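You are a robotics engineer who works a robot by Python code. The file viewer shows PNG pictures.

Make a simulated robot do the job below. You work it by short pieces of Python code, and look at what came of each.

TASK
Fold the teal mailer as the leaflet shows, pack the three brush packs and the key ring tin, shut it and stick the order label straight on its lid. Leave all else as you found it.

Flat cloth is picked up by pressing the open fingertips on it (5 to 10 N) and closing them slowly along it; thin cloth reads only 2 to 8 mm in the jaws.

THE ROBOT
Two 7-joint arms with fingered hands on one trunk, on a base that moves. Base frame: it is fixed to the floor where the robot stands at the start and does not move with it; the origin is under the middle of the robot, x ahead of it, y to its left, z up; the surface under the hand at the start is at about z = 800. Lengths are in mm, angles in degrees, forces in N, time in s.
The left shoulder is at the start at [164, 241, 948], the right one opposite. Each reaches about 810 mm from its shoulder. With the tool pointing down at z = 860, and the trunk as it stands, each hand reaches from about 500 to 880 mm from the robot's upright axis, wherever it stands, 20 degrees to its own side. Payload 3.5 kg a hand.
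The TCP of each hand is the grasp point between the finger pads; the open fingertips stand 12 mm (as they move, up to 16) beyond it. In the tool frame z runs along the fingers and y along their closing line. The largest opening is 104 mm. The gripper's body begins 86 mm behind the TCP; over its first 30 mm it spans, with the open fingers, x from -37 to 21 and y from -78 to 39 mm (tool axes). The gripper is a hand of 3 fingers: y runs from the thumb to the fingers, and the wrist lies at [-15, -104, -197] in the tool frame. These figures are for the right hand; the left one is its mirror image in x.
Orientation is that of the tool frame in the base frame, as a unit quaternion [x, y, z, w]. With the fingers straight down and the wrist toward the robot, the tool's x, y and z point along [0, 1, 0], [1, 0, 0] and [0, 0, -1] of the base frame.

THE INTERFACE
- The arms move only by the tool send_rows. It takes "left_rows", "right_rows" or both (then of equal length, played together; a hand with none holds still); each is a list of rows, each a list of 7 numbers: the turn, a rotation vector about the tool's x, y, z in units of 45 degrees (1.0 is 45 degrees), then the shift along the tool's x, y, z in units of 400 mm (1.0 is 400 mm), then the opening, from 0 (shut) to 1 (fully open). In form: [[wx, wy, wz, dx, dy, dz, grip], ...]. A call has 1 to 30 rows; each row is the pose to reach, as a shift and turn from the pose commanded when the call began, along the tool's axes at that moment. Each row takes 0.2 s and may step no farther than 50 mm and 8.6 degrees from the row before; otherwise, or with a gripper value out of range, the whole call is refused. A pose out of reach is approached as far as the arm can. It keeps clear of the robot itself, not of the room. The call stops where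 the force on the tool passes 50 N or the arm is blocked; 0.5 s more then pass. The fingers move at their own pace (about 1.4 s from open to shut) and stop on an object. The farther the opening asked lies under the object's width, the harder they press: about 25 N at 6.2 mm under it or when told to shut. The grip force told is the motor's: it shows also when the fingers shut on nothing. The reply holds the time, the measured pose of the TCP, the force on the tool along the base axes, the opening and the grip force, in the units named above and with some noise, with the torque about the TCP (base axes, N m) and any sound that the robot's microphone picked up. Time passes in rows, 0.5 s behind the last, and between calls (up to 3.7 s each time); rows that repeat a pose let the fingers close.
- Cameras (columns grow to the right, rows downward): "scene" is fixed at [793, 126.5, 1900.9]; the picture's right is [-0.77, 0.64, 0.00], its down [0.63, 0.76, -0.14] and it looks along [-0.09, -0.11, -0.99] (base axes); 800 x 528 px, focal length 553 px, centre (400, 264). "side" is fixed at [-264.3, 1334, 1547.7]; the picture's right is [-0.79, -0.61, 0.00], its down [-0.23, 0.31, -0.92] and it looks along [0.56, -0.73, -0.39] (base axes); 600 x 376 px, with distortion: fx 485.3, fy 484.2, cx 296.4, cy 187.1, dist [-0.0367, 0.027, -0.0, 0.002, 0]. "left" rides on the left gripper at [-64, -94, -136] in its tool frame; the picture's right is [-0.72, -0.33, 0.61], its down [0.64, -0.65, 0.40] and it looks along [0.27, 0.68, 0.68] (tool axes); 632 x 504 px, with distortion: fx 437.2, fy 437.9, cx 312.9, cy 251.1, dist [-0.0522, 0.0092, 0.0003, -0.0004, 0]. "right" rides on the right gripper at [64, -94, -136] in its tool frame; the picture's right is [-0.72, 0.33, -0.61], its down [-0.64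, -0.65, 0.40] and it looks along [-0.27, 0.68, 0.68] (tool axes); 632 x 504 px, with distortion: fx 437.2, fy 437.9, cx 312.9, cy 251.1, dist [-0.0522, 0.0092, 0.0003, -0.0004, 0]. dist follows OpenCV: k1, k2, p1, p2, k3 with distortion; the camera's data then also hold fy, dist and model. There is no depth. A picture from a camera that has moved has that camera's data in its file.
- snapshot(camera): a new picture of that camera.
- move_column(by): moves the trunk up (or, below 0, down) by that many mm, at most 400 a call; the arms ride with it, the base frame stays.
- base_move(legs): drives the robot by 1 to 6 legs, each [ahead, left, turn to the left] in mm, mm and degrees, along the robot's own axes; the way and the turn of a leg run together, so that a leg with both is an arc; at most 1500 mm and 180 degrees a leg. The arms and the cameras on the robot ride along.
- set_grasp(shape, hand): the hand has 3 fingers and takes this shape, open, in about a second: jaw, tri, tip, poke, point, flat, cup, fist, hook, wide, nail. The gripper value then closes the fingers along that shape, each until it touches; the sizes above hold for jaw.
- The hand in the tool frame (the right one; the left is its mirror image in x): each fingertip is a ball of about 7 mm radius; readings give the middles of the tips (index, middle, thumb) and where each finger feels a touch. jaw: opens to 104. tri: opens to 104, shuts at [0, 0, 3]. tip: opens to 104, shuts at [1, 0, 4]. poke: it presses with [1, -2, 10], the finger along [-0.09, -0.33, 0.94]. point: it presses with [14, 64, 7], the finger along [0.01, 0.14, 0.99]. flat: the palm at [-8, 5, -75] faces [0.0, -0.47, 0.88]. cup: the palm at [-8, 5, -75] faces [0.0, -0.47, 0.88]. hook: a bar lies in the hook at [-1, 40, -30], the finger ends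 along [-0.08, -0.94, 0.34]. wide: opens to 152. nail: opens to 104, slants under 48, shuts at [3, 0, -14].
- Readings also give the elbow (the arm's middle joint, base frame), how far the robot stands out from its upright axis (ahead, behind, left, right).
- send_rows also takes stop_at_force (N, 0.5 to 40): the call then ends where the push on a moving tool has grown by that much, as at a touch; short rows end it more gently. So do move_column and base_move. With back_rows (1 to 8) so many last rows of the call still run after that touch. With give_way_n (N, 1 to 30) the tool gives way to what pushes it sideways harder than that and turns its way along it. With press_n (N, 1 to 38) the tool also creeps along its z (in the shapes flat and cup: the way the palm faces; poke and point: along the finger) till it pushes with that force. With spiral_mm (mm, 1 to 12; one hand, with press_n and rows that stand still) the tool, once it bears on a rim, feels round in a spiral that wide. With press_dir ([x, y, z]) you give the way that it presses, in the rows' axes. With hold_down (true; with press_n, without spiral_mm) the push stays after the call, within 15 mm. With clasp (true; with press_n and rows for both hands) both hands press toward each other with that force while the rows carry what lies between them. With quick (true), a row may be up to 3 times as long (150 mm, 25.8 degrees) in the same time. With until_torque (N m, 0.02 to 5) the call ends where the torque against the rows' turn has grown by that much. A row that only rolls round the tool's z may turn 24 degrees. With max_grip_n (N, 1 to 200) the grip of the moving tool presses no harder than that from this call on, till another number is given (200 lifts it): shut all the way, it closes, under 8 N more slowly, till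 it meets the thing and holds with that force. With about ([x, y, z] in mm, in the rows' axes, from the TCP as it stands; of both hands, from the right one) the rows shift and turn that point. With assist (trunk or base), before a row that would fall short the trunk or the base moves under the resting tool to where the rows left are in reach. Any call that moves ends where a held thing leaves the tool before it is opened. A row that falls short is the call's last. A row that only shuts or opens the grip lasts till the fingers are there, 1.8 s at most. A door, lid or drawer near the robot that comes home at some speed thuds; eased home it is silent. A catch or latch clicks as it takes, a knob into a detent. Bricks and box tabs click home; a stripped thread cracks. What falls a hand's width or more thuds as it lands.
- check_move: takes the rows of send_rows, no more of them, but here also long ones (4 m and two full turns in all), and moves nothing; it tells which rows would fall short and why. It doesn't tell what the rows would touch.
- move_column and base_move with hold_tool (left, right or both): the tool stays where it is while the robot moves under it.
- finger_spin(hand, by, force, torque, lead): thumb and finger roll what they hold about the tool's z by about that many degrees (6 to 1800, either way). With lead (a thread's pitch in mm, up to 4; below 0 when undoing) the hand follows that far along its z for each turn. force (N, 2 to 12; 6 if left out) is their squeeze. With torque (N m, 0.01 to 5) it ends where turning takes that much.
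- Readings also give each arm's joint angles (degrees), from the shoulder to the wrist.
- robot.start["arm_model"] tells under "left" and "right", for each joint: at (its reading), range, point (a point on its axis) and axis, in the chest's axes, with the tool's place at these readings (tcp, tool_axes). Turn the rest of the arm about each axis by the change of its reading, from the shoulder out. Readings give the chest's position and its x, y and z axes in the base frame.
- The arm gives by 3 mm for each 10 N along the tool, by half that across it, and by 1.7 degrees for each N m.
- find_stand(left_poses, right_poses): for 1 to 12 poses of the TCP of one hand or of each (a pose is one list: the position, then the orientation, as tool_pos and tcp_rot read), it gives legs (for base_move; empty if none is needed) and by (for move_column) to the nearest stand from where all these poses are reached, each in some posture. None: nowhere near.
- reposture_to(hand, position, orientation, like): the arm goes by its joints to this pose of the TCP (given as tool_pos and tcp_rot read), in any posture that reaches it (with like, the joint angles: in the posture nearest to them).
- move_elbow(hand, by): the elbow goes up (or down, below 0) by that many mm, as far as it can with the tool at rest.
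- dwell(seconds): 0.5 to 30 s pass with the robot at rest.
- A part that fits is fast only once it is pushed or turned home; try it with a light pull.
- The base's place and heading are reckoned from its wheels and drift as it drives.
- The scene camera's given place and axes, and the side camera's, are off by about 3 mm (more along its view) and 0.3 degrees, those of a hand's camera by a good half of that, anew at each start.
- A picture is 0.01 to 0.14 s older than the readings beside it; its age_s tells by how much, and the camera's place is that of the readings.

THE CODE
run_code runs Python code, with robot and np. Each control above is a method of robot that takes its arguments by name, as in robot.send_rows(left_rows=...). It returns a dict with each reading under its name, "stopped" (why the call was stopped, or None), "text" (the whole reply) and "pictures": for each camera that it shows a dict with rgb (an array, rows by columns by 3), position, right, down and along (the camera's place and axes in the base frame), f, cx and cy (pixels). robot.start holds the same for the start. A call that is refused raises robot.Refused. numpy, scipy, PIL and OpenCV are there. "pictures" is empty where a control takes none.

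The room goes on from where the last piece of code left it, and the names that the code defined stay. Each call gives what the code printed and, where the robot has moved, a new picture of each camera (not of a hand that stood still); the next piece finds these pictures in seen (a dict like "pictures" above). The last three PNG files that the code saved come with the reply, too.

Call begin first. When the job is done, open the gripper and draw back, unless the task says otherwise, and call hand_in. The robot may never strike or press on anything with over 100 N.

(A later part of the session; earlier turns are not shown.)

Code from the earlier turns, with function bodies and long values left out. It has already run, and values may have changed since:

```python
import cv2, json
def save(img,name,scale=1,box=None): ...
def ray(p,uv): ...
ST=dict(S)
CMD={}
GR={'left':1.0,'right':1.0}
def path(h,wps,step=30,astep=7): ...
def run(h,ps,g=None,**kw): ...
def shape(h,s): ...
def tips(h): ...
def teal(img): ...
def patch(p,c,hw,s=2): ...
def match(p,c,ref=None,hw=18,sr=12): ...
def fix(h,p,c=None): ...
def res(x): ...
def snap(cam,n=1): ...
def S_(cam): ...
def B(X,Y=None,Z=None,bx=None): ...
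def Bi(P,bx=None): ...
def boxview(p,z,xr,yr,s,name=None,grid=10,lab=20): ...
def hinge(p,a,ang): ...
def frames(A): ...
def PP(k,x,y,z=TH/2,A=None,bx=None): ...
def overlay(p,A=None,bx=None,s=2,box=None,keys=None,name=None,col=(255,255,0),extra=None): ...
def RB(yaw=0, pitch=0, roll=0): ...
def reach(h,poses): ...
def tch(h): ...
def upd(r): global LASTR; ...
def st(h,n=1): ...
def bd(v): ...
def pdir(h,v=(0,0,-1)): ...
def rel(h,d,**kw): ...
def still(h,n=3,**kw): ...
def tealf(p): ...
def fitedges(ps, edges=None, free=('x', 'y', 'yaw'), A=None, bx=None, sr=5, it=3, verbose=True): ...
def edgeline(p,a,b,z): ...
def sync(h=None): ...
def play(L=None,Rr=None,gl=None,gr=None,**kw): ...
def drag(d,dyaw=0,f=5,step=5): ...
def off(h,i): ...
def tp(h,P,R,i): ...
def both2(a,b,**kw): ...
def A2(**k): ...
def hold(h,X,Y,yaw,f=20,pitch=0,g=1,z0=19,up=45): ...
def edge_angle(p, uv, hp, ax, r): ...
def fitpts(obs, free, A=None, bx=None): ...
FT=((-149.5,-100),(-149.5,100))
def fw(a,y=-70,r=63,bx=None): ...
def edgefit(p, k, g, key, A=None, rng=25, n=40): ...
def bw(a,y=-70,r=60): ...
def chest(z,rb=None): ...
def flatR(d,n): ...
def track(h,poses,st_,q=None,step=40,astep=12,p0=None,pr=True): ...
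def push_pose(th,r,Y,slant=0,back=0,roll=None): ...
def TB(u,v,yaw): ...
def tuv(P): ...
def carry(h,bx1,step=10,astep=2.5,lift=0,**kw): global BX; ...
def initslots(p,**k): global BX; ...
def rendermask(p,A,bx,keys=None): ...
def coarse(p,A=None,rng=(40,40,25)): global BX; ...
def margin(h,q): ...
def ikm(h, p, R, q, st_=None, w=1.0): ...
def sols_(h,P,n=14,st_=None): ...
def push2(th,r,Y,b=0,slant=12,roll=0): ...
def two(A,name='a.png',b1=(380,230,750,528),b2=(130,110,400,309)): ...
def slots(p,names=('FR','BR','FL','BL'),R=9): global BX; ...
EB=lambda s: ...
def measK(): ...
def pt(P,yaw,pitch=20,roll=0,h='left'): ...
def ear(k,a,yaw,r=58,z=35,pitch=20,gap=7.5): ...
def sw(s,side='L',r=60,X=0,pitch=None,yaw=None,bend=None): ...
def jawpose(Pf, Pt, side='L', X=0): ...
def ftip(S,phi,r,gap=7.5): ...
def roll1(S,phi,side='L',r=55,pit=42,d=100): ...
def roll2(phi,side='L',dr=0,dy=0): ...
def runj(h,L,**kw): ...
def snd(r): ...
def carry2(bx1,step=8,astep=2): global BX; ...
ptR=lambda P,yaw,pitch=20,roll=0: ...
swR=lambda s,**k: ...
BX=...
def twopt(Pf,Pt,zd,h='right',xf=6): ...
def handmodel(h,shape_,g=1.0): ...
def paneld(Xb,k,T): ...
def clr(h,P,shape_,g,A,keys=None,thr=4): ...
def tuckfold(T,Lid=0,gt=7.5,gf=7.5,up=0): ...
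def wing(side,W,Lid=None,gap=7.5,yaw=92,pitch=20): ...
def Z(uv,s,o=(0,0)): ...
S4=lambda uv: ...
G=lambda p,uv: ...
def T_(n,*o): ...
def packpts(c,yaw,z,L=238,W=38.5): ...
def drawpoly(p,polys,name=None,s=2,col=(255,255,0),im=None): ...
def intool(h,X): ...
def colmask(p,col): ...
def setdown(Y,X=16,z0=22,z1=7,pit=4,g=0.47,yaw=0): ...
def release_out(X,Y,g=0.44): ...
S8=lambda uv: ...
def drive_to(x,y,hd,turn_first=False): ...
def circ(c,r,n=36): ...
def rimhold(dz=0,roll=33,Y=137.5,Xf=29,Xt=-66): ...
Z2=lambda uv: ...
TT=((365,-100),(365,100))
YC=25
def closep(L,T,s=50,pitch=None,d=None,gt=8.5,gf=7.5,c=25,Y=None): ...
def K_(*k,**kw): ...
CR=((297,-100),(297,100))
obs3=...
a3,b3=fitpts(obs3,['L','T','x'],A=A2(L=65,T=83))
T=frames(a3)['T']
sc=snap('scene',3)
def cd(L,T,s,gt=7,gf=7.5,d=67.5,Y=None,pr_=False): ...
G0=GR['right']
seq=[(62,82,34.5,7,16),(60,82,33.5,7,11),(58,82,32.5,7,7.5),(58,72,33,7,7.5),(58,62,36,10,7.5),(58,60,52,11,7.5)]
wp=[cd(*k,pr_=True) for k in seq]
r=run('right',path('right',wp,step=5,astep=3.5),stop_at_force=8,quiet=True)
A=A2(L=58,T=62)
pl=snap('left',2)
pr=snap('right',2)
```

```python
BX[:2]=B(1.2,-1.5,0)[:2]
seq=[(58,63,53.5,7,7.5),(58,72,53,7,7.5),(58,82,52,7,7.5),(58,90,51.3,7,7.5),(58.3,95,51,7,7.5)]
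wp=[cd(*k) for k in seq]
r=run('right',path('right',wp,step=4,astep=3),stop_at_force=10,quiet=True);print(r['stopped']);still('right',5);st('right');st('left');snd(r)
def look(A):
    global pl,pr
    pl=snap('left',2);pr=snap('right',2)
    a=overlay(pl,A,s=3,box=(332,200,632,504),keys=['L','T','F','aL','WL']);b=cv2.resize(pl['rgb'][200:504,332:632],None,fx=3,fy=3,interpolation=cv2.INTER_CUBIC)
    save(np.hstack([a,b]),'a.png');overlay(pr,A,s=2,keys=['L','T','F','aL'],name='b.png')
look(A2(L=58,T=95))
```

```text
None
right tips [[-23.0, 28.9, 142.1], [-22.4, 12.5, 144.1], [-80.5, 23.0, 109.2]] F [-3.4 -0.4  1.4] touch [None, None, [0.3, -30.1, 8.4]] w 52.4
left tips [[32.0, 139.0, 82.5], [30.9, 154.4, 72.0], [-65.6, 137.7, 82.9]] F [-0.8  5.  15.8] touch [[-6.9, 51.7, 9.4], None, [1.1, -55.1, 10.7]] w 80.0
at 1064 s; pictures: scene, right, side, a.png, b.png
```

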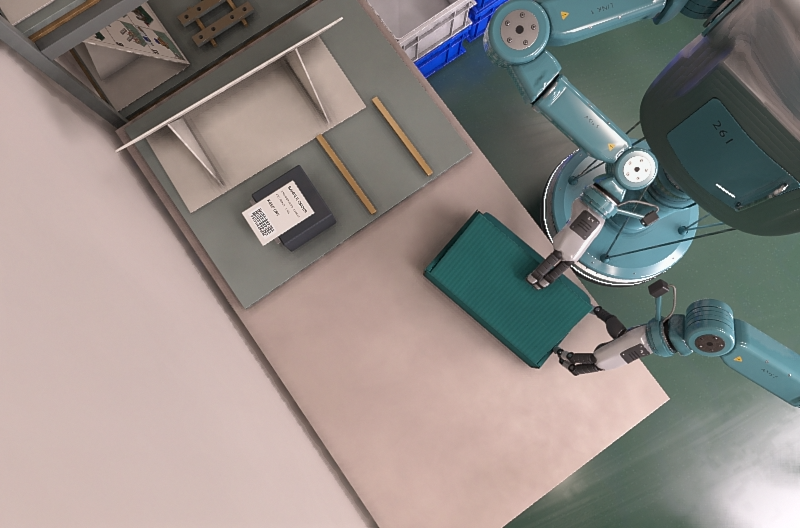

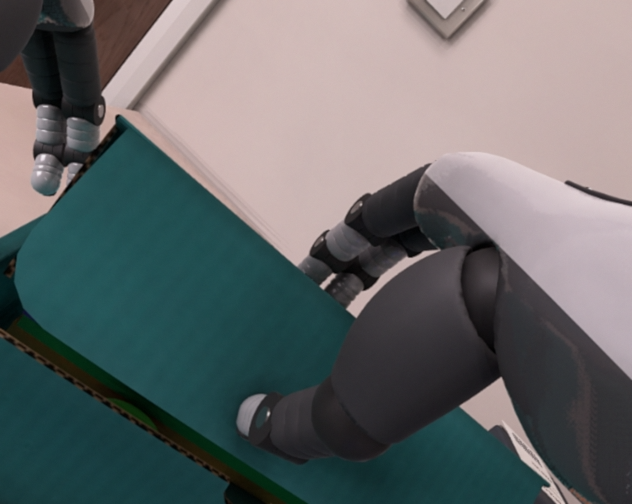

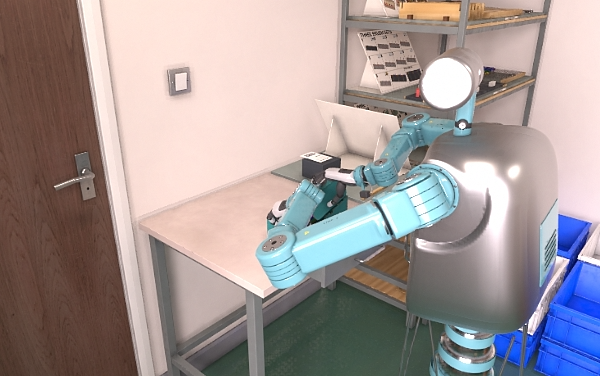

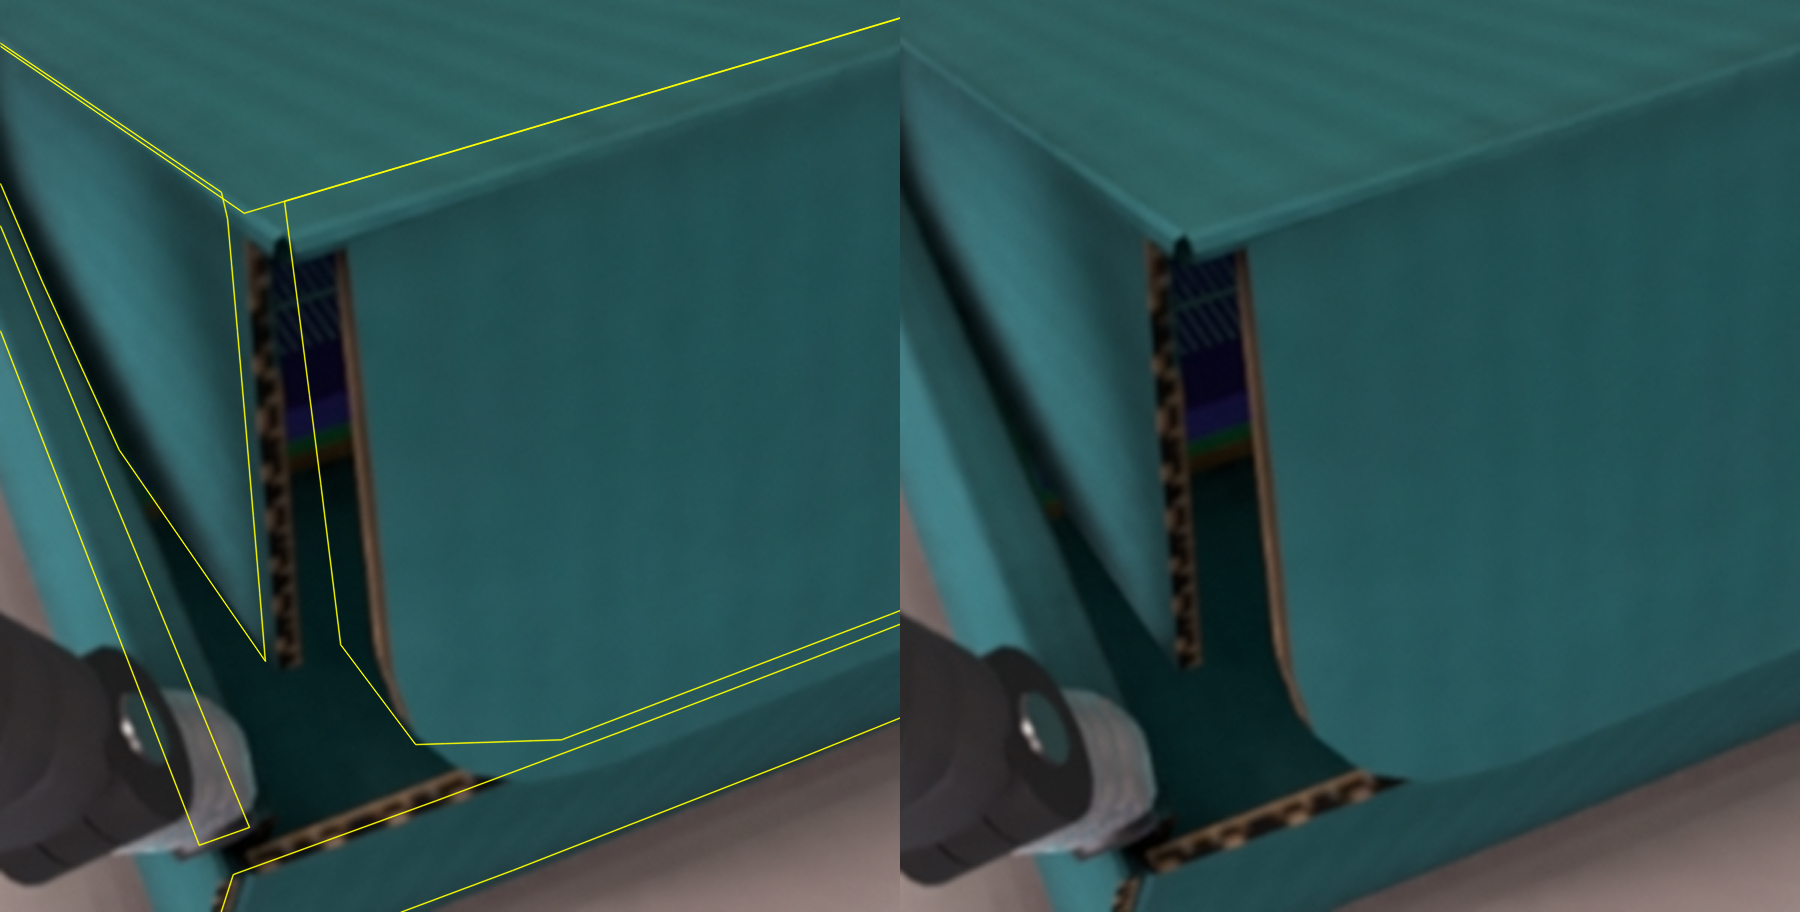

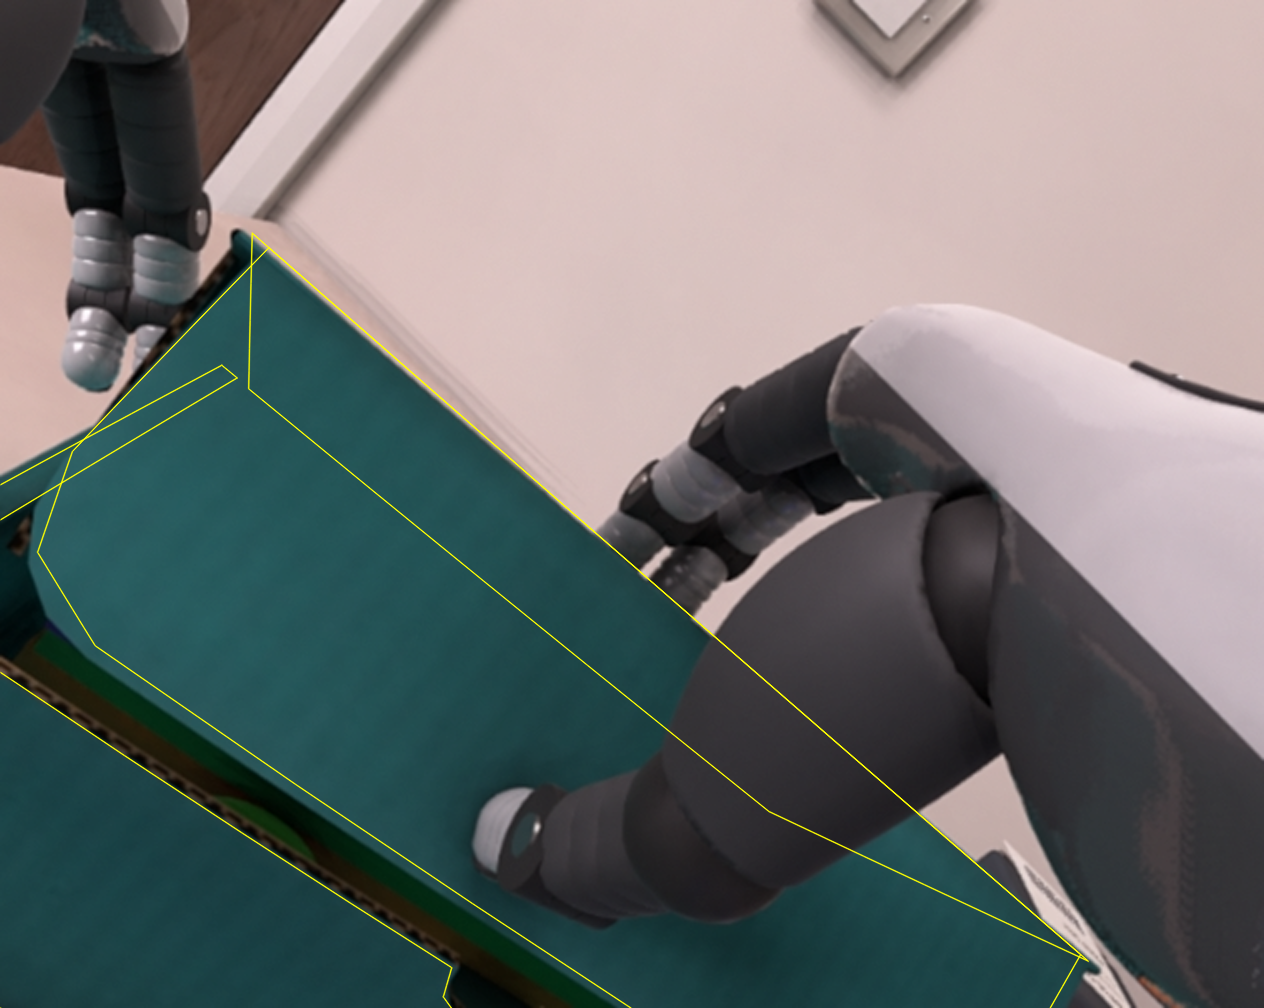

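```python
def lineXZ(obs):
    Am=[];bm=[]
    for p,uv in obs:
        o=Bi(p['position']);v=Bi(p['position']+100*ray(p,uv)[0])-o;n=np.array([v[2],-v[0]]);n/=np.linalg.norm(n);Am.append(n);bm.append(n@o[[0,2]])
    x,*_=np.linalg.lstsq(np.array(Am),np.array(bm),rcond=None);return x.round(1),(np.array(Am)@x-bm).round(1)
L3=lambda uv:(pl,Z(uv,3,(332,200)));R2=lambda uv:(pr,Z(uv,2))
print('tip',lineXZ([L3((560,778)),L3((895,652)),R2((100,675)),R2((470,920))]))
print('wall in',lineXZ([L3((250,852)),L3((465,772)),R2((0,657)),R2((450,948))]))
print('wall out',lineXZ([L3((255,876)),L3((480,792)),R2((0,672)),R2((450,962))]))
print('crease',lineXZ([L3((310,248)),L3((895,55)),R2((245,232)),R2((590,532))]))
```

```text
tip (array([-83.1,  90.6]), array([ 0.1, -0.1, -0.3,  0.3]))
wall in (array([-76.6,  76.3]), array([-0.1,  0.1, -0.4,  0.4]))
wall out (array([-78.9,  75.8]), array([-0.1,  0.1, -0.3,  0.3]))
crease (array([-53.9, 153. ]), array([-0.6,  0.6, -0.1,  0. ]))
at 1064 s; pictures: none, as the robot has not moved
```

```python
seq=[(59,98,51,7,7.5),(60.3,101,51,7,7.5)]
r=run('right',path('right',[cd(*k) for k in seq],step=1.5,astep=1.2),stop_at_force=10,quiet=True);print(r['stopped']);still('right',3);st('right');st('left');snd(r)
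look(A2(L=60.5,T=99.5))
```

```text
None
right tips [[-21.9, 29.2, 136.9], [-21.4, 12.8, 139.0], [-79.5, 23.9, 100.5]] F [-2.8 -0.5  1.8] touch [None, None, [0.2, -31.0, 8.5]] w 53.0
left tips [[32.0, 139.0, 82.5], [30.9, 154.4, 72.0], [-65.6, 137.7, 82.9]] F [-0.4  4.8 15.8] touch [[-7.5, 51.5, 10.3], None, [1.0, -55.0, 10.0]] w 80.0
at 1067 s; pictures: scene, right, side, a.png, b.png
```

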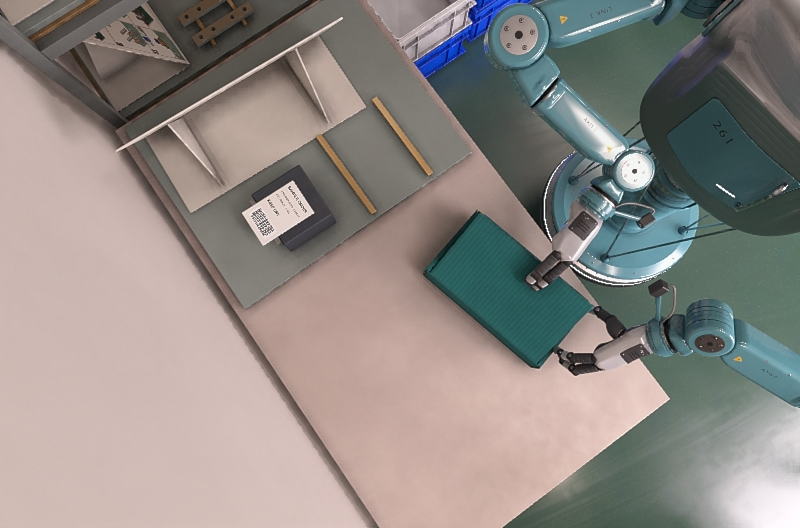

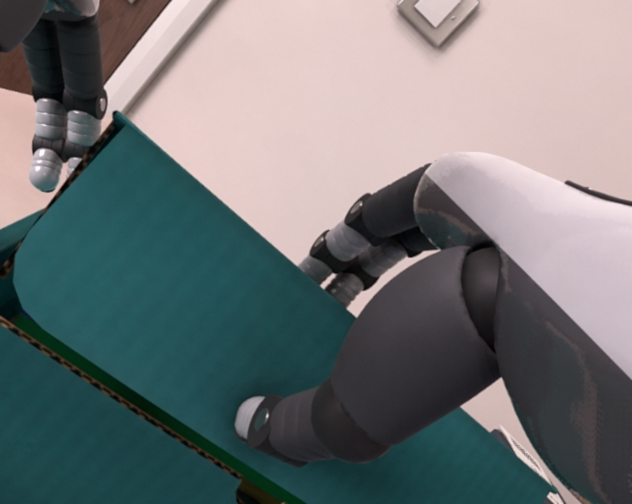

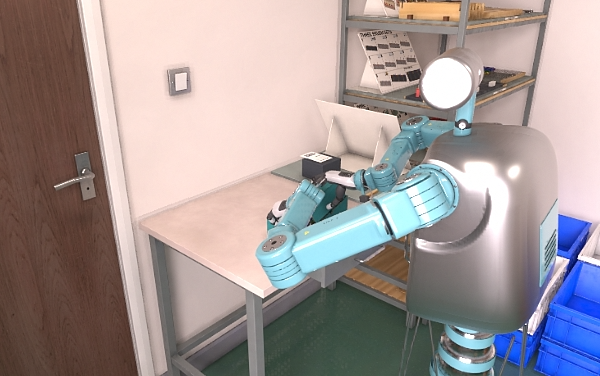

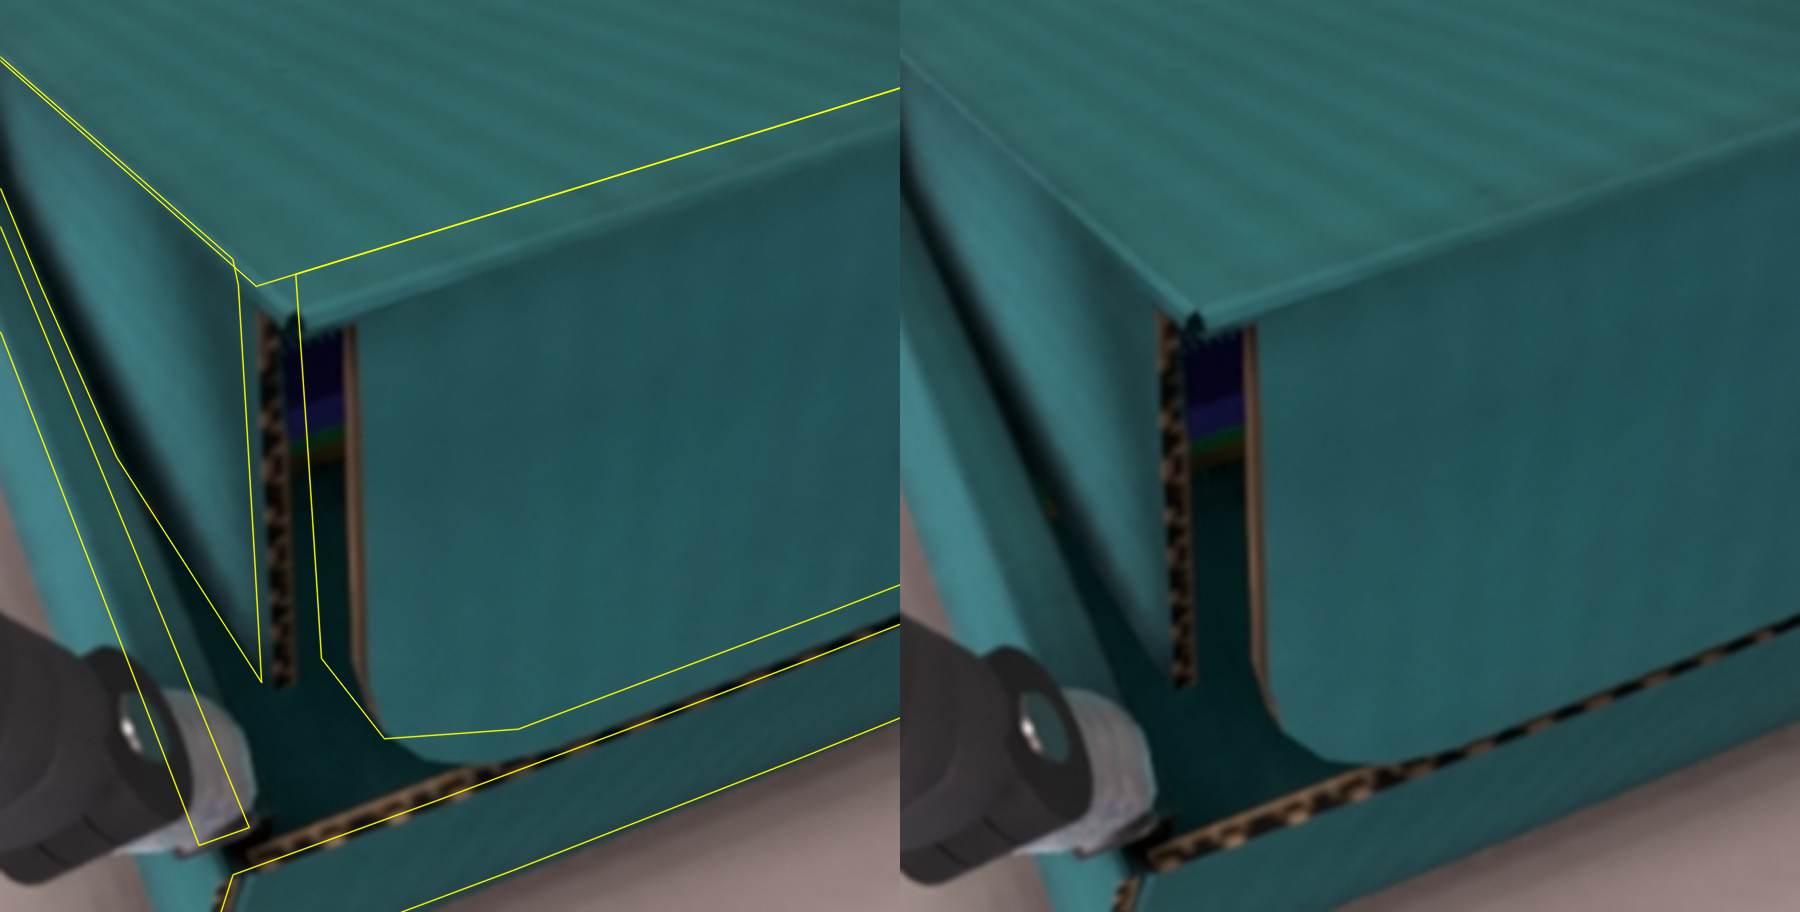

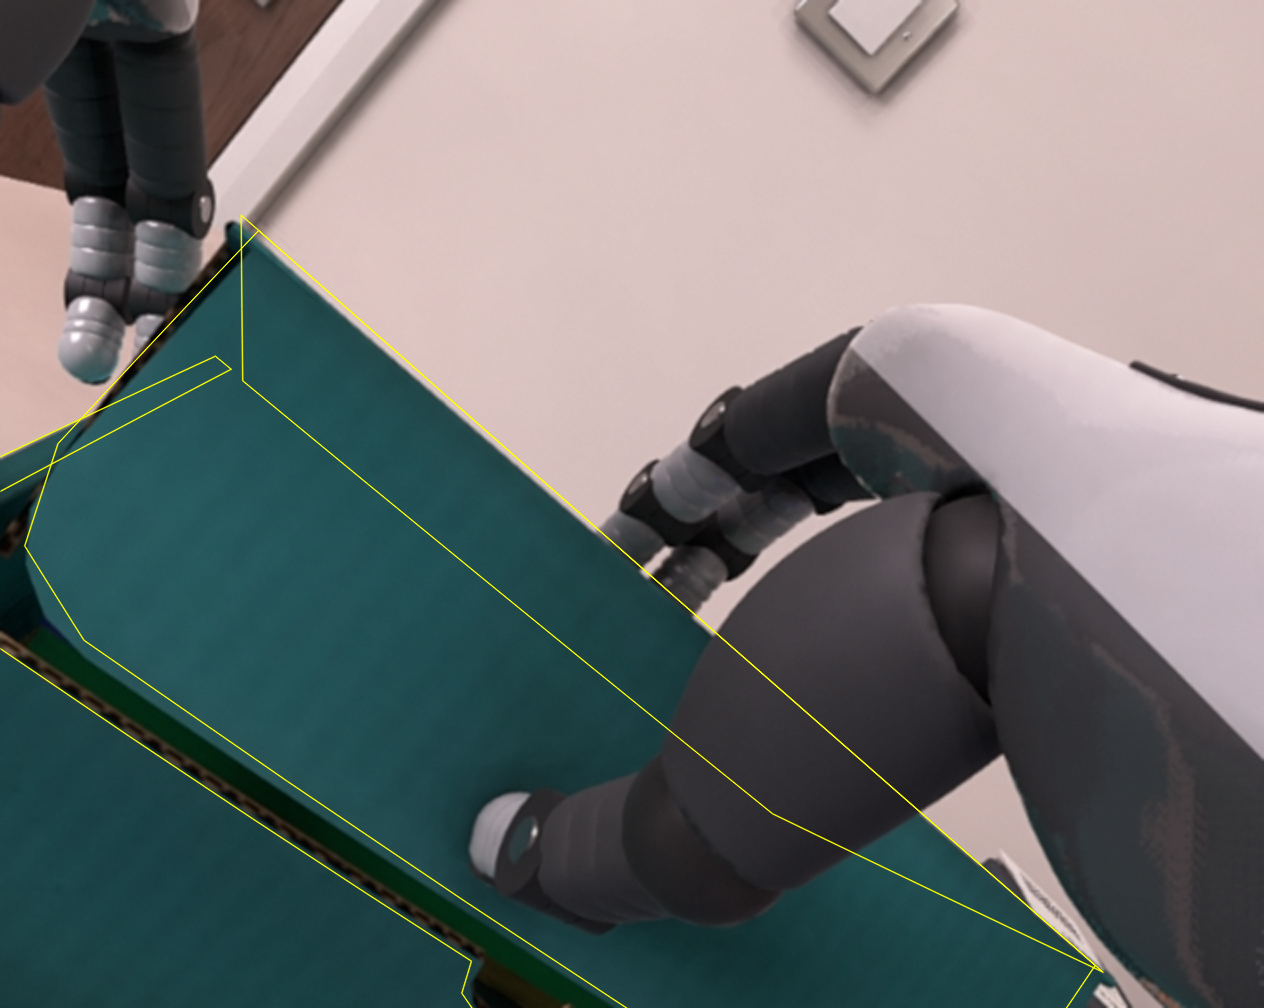

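```python
print('tip',lineXZ([L3((490,765)),L3((895,613)),R2((90,660)),R2((480,915))]))
print('wall in',lineXZ([L3((250,852)),L3((465,772)),R2((0,634)),R2((470,942))]))
print('wall out',lineXZ([L3((255,876)),L3((895,628)),R2((0,648)),R2((470,956))]))
```

```text
tip (array([-78.2,  83.3]), array([ 0.1, -0.1, -0.7,  0.7]))
wall in (array([-76.5,  76. ]), array([-0.1,  0.1, -0.5,  0.4]))
wall out (array([-78.5,  75.3]), array([-0.3,  0.3, -0.3,  0.3]))
at 1067 s; pictures: none, as the robot has not moved
```

```python
seq=[(60.5,104,51,7,7.5),(62.2,104,51,7,7.5)]
r=run('right',path('right',[cd(*k) for k in seq],step=1.5,astep=1.2),stop_at_force=10,quiet=True);print(r['stopped']);still('right',3);st('right');snd(r)
look(A2(L=62.5,T=102))
```

```text
None
right tips [[-20.7, 29.0, 131.1], [-20.3, 12.6, 133.2], [-75.9, 23.6, 93.1]] F [-3.2 -0.6  1.3] touch [None, None, [-0.6, -29.8, 8.0]] w 52.8
at 1069 s; pictures: scene, right, side, a.png, b.png
```

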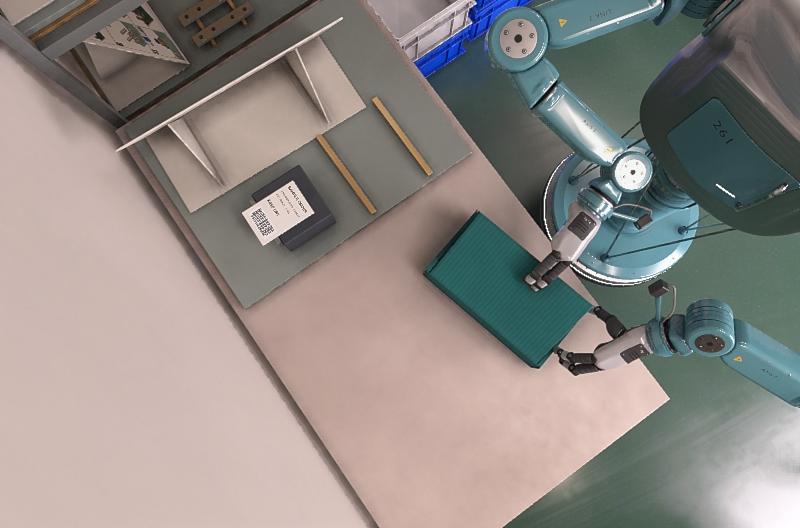

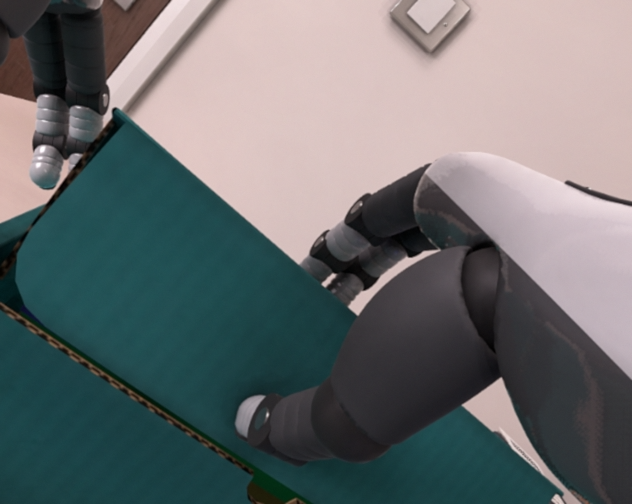

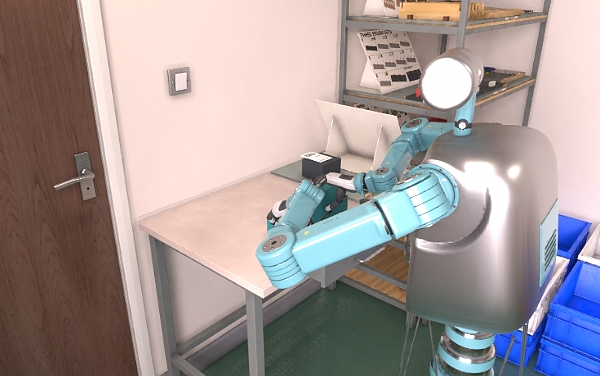

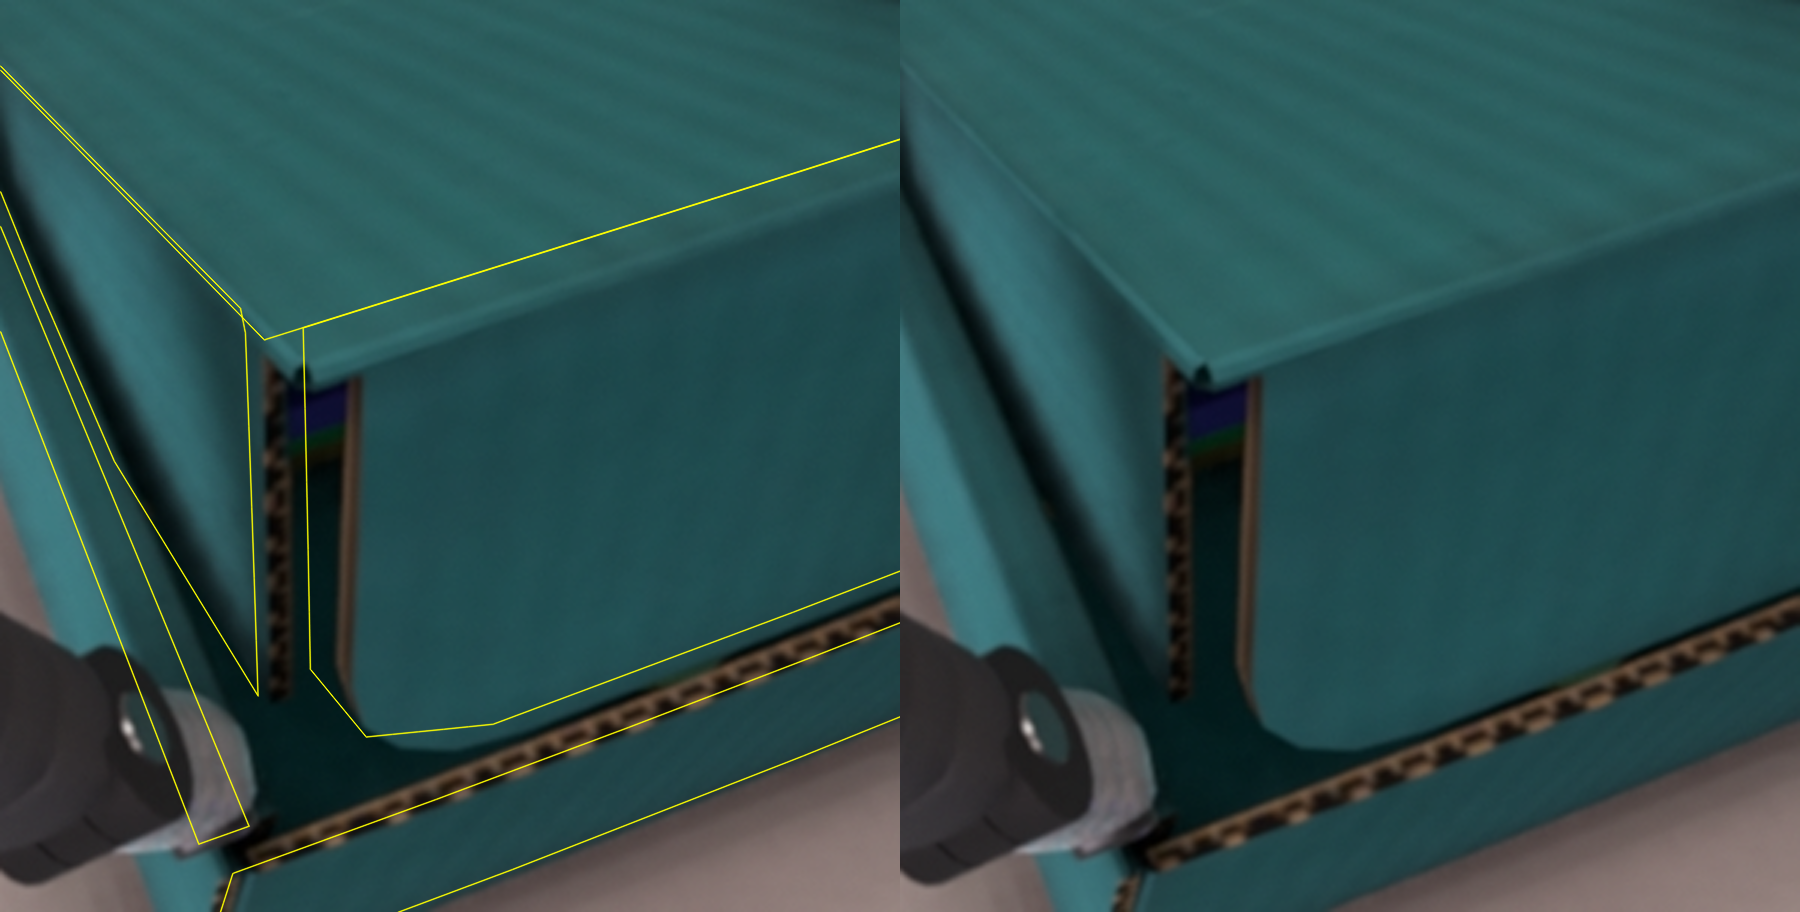

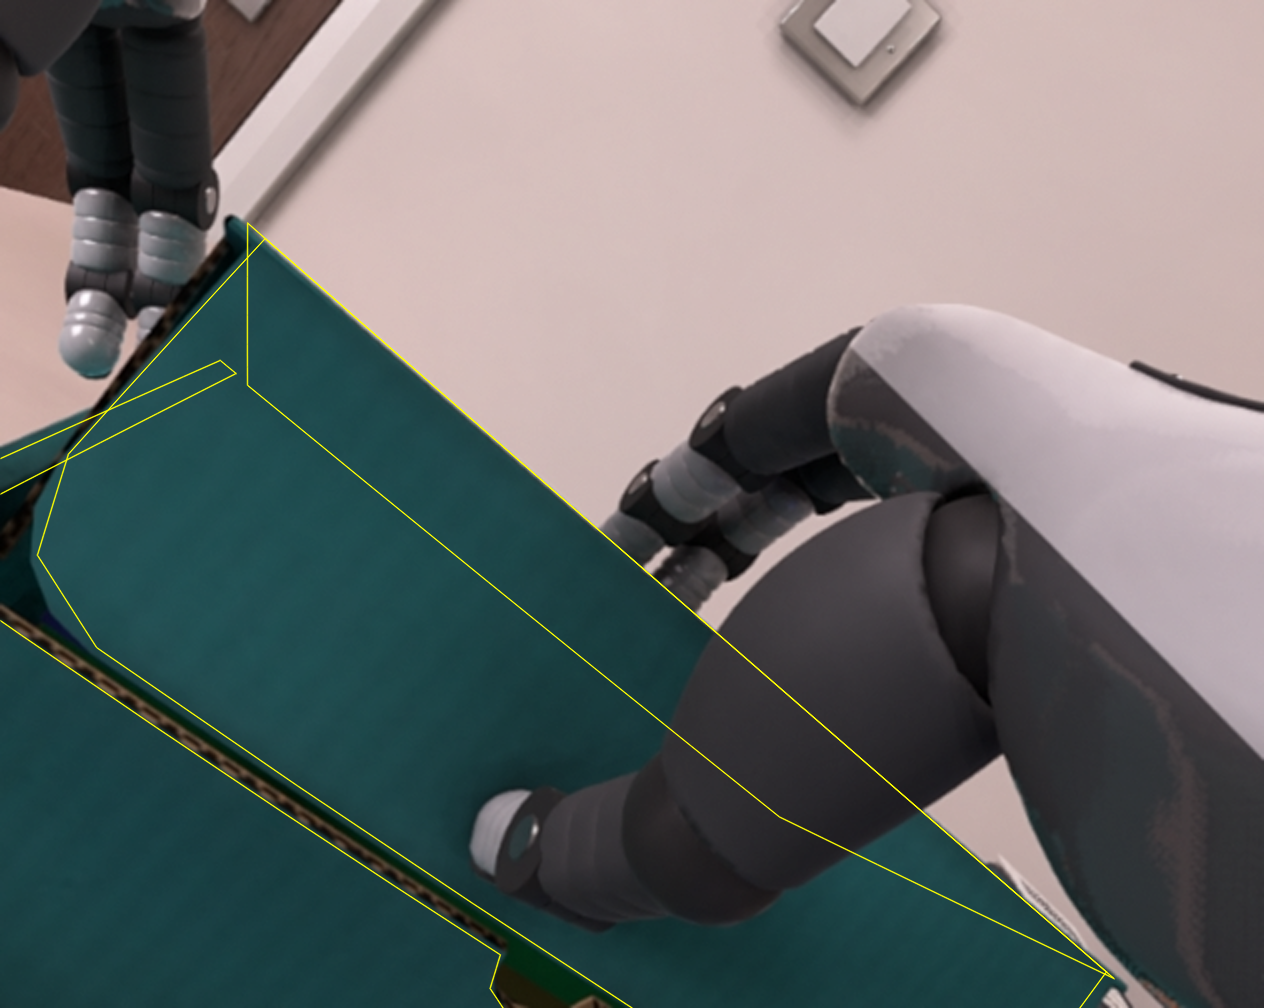

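```python
seq=[(63.5,104,51,7,7.5),(64.8,103.7,51,7,7.0)]
r=run('right',path('right',[cd(*k) for k in seq],step=1.2,astep=1.0),stop_at_force=5,quiet=True);print(r['stopped']);still('right',3);st('right');snd(r)
look(A2(L=65,T=102))
```

```text
None
right tips [[-22.6, 29.6, 127.0], [-22.2, 13.2, 129.1], [-77.5, 24.4, 87.5]] F [-2.3 -0.4  1.4] touch [None, None, [-0.5, -31.0, 7.7]] w 53.0
at 1072 s; pictures: scene, right, side, a.png, b.png
```

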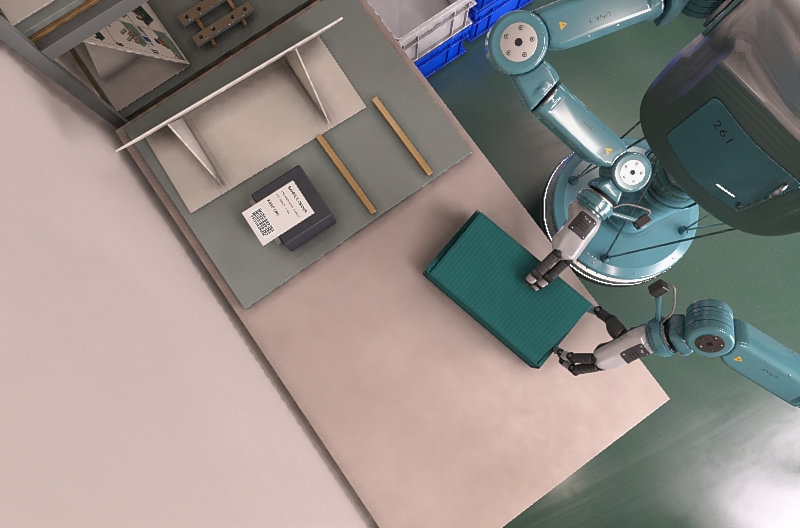

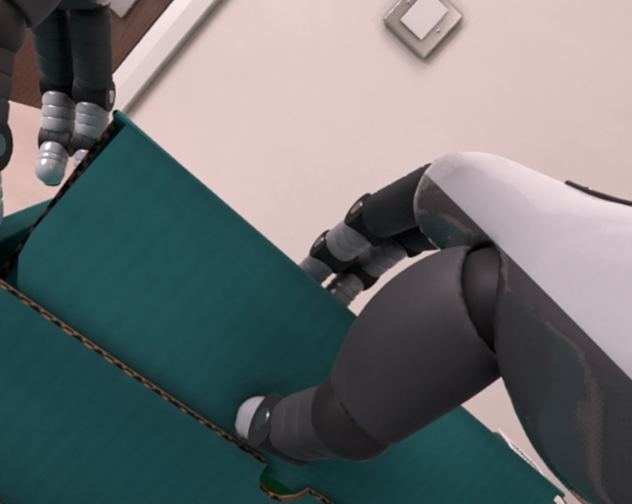

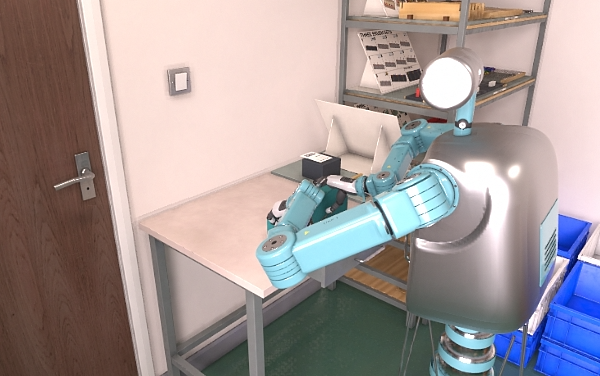

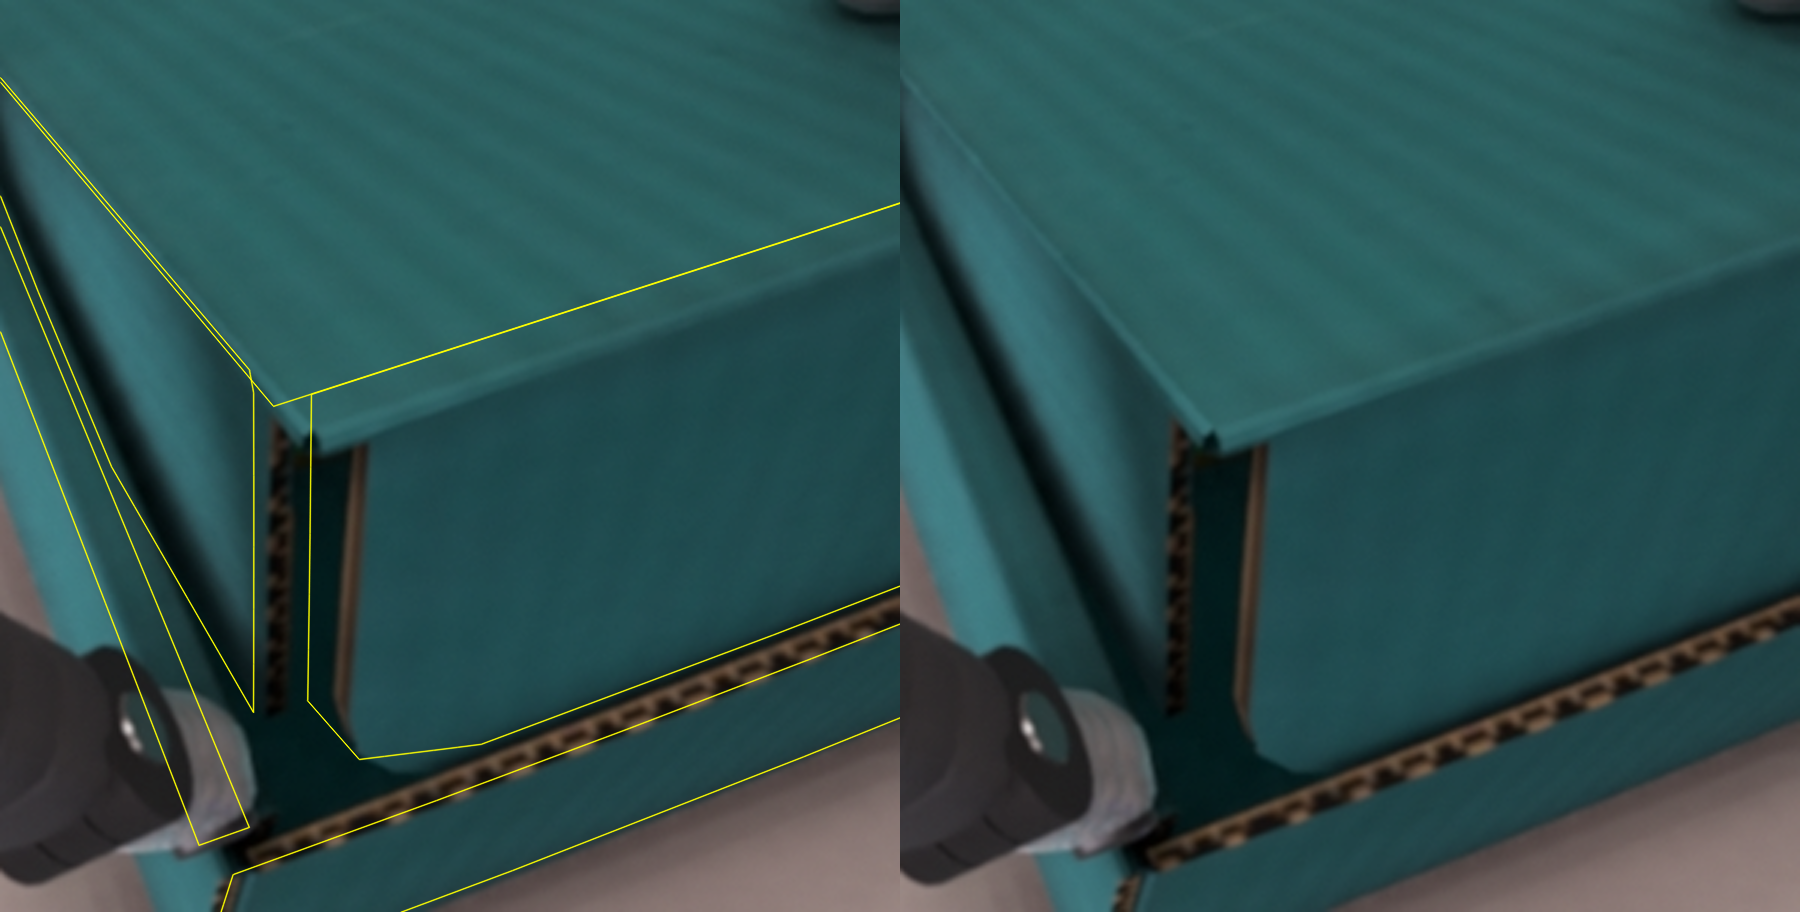

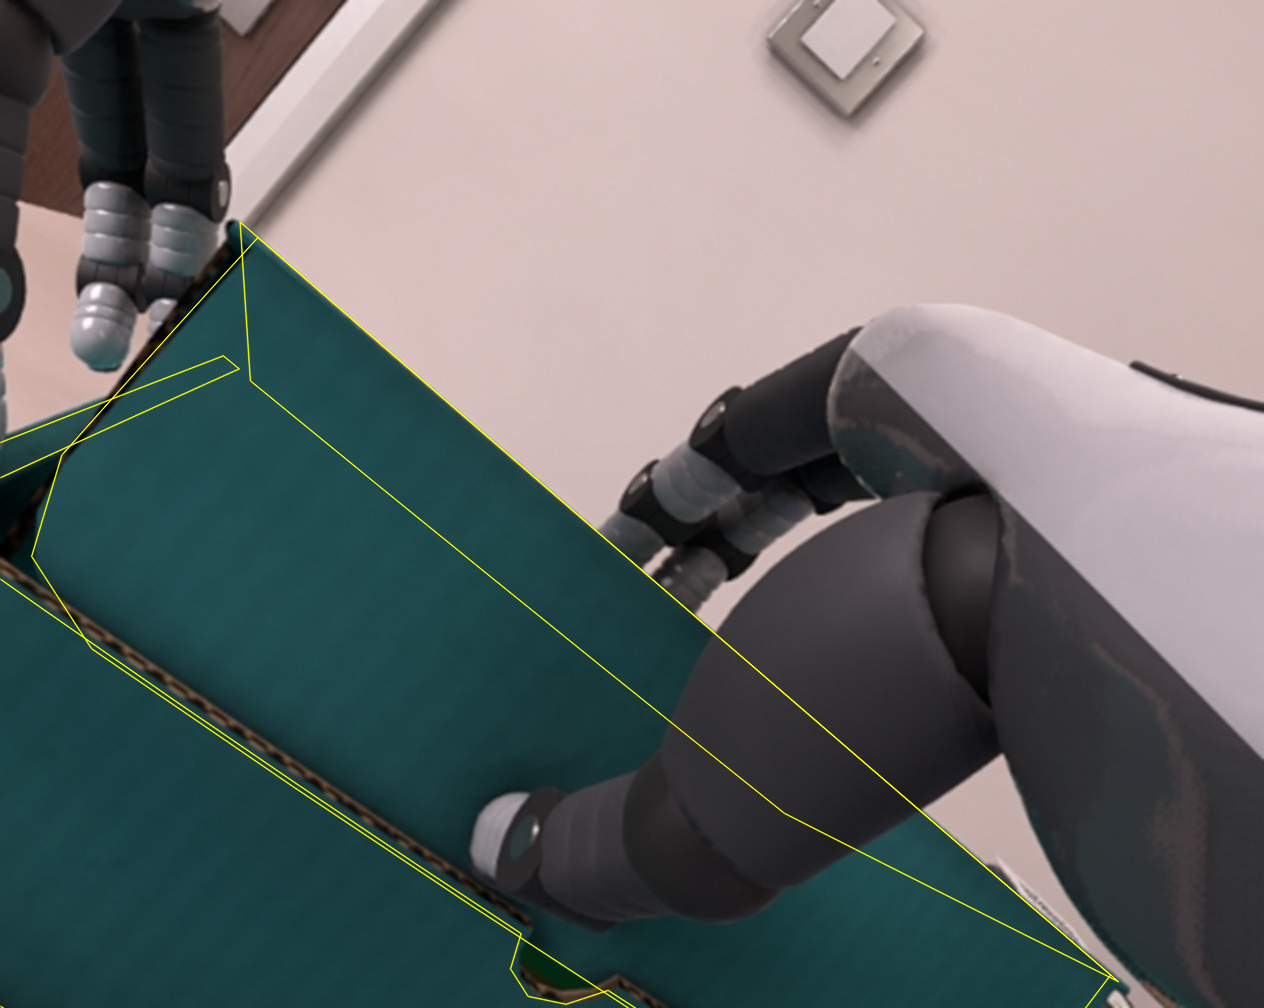

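```python
def fp(L,pitch,c=35,gf=6.3,Y=None,h='right'):
    Pf=PP('L',297-c,YC if Y is None else Y,-gf,A2(L=L));R=RB(0,pitch)
    return (Pf-R@np.array([0,33.7,3.5]),R)
print(Bi(CMD['right'][0]).round(1),Bi(fp(64.8,36,c=37,gf=7)[0]).round(1),np.degrees(np.arcsin(CMD['right'][1][2,1])))
for seg in ([(65.5,33,37),(66.3,28,37),(68,20,36)],[(71,15,35),(74,12,35)],[(78,10,35),(82,8,35)]):
    r=run('right',path('right',[fp(*k) for k in seg],step=2,astep=2),stop_at_force=6,quiet=True);print(r['stopped']);st('right');snd(r)
    if r['stopped']: break
st('left');look(A2(L=82,T=92))
```

```text
[-50.7  25.  111.4] [-49.7  25.  111.5] 37.07964654875063
None
right tips [[-23.4, 30.1, 121.7], [-22.2, 13.5, 122.1], [-86.2, 24.4, 99.8]] F [ 1.9 -0.3  2.4] touch [[6.5, 28.9, 8.8], [-12.7, 33.2, 12.0], None] w 53.1
None
right tips [[-29.9, 30.3, 109.5], [-30.2, 13.5, 109.2], [-96.4, 24.0, 96.5]] F [1.6 0.7 1.4] touch [None, [-11.9, 31.6, 12.3], None] w 53.1
None
right tips [[-34.2, 29.2, 95.5], [-34.2, 12.3, 95.6], [-101.3, 23.2, 86.8]] F [ 1.5 -0.9  1.5] touch [None, [-9.8, 32.9, 11.2], None] w 53.3
left tips [[32.1, 139.0, 82.4], [31.0, 154.4, 71.9], [-65.5, 137.7, 82.8]] F [-1.3  5.  15. ] touch [[-7.6, 52.7, 9.4], None, [-0.6, -56.3, 10.3]] w 80.1
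at 1078 s; pictures: scene, right, side, a.png, b.png
```

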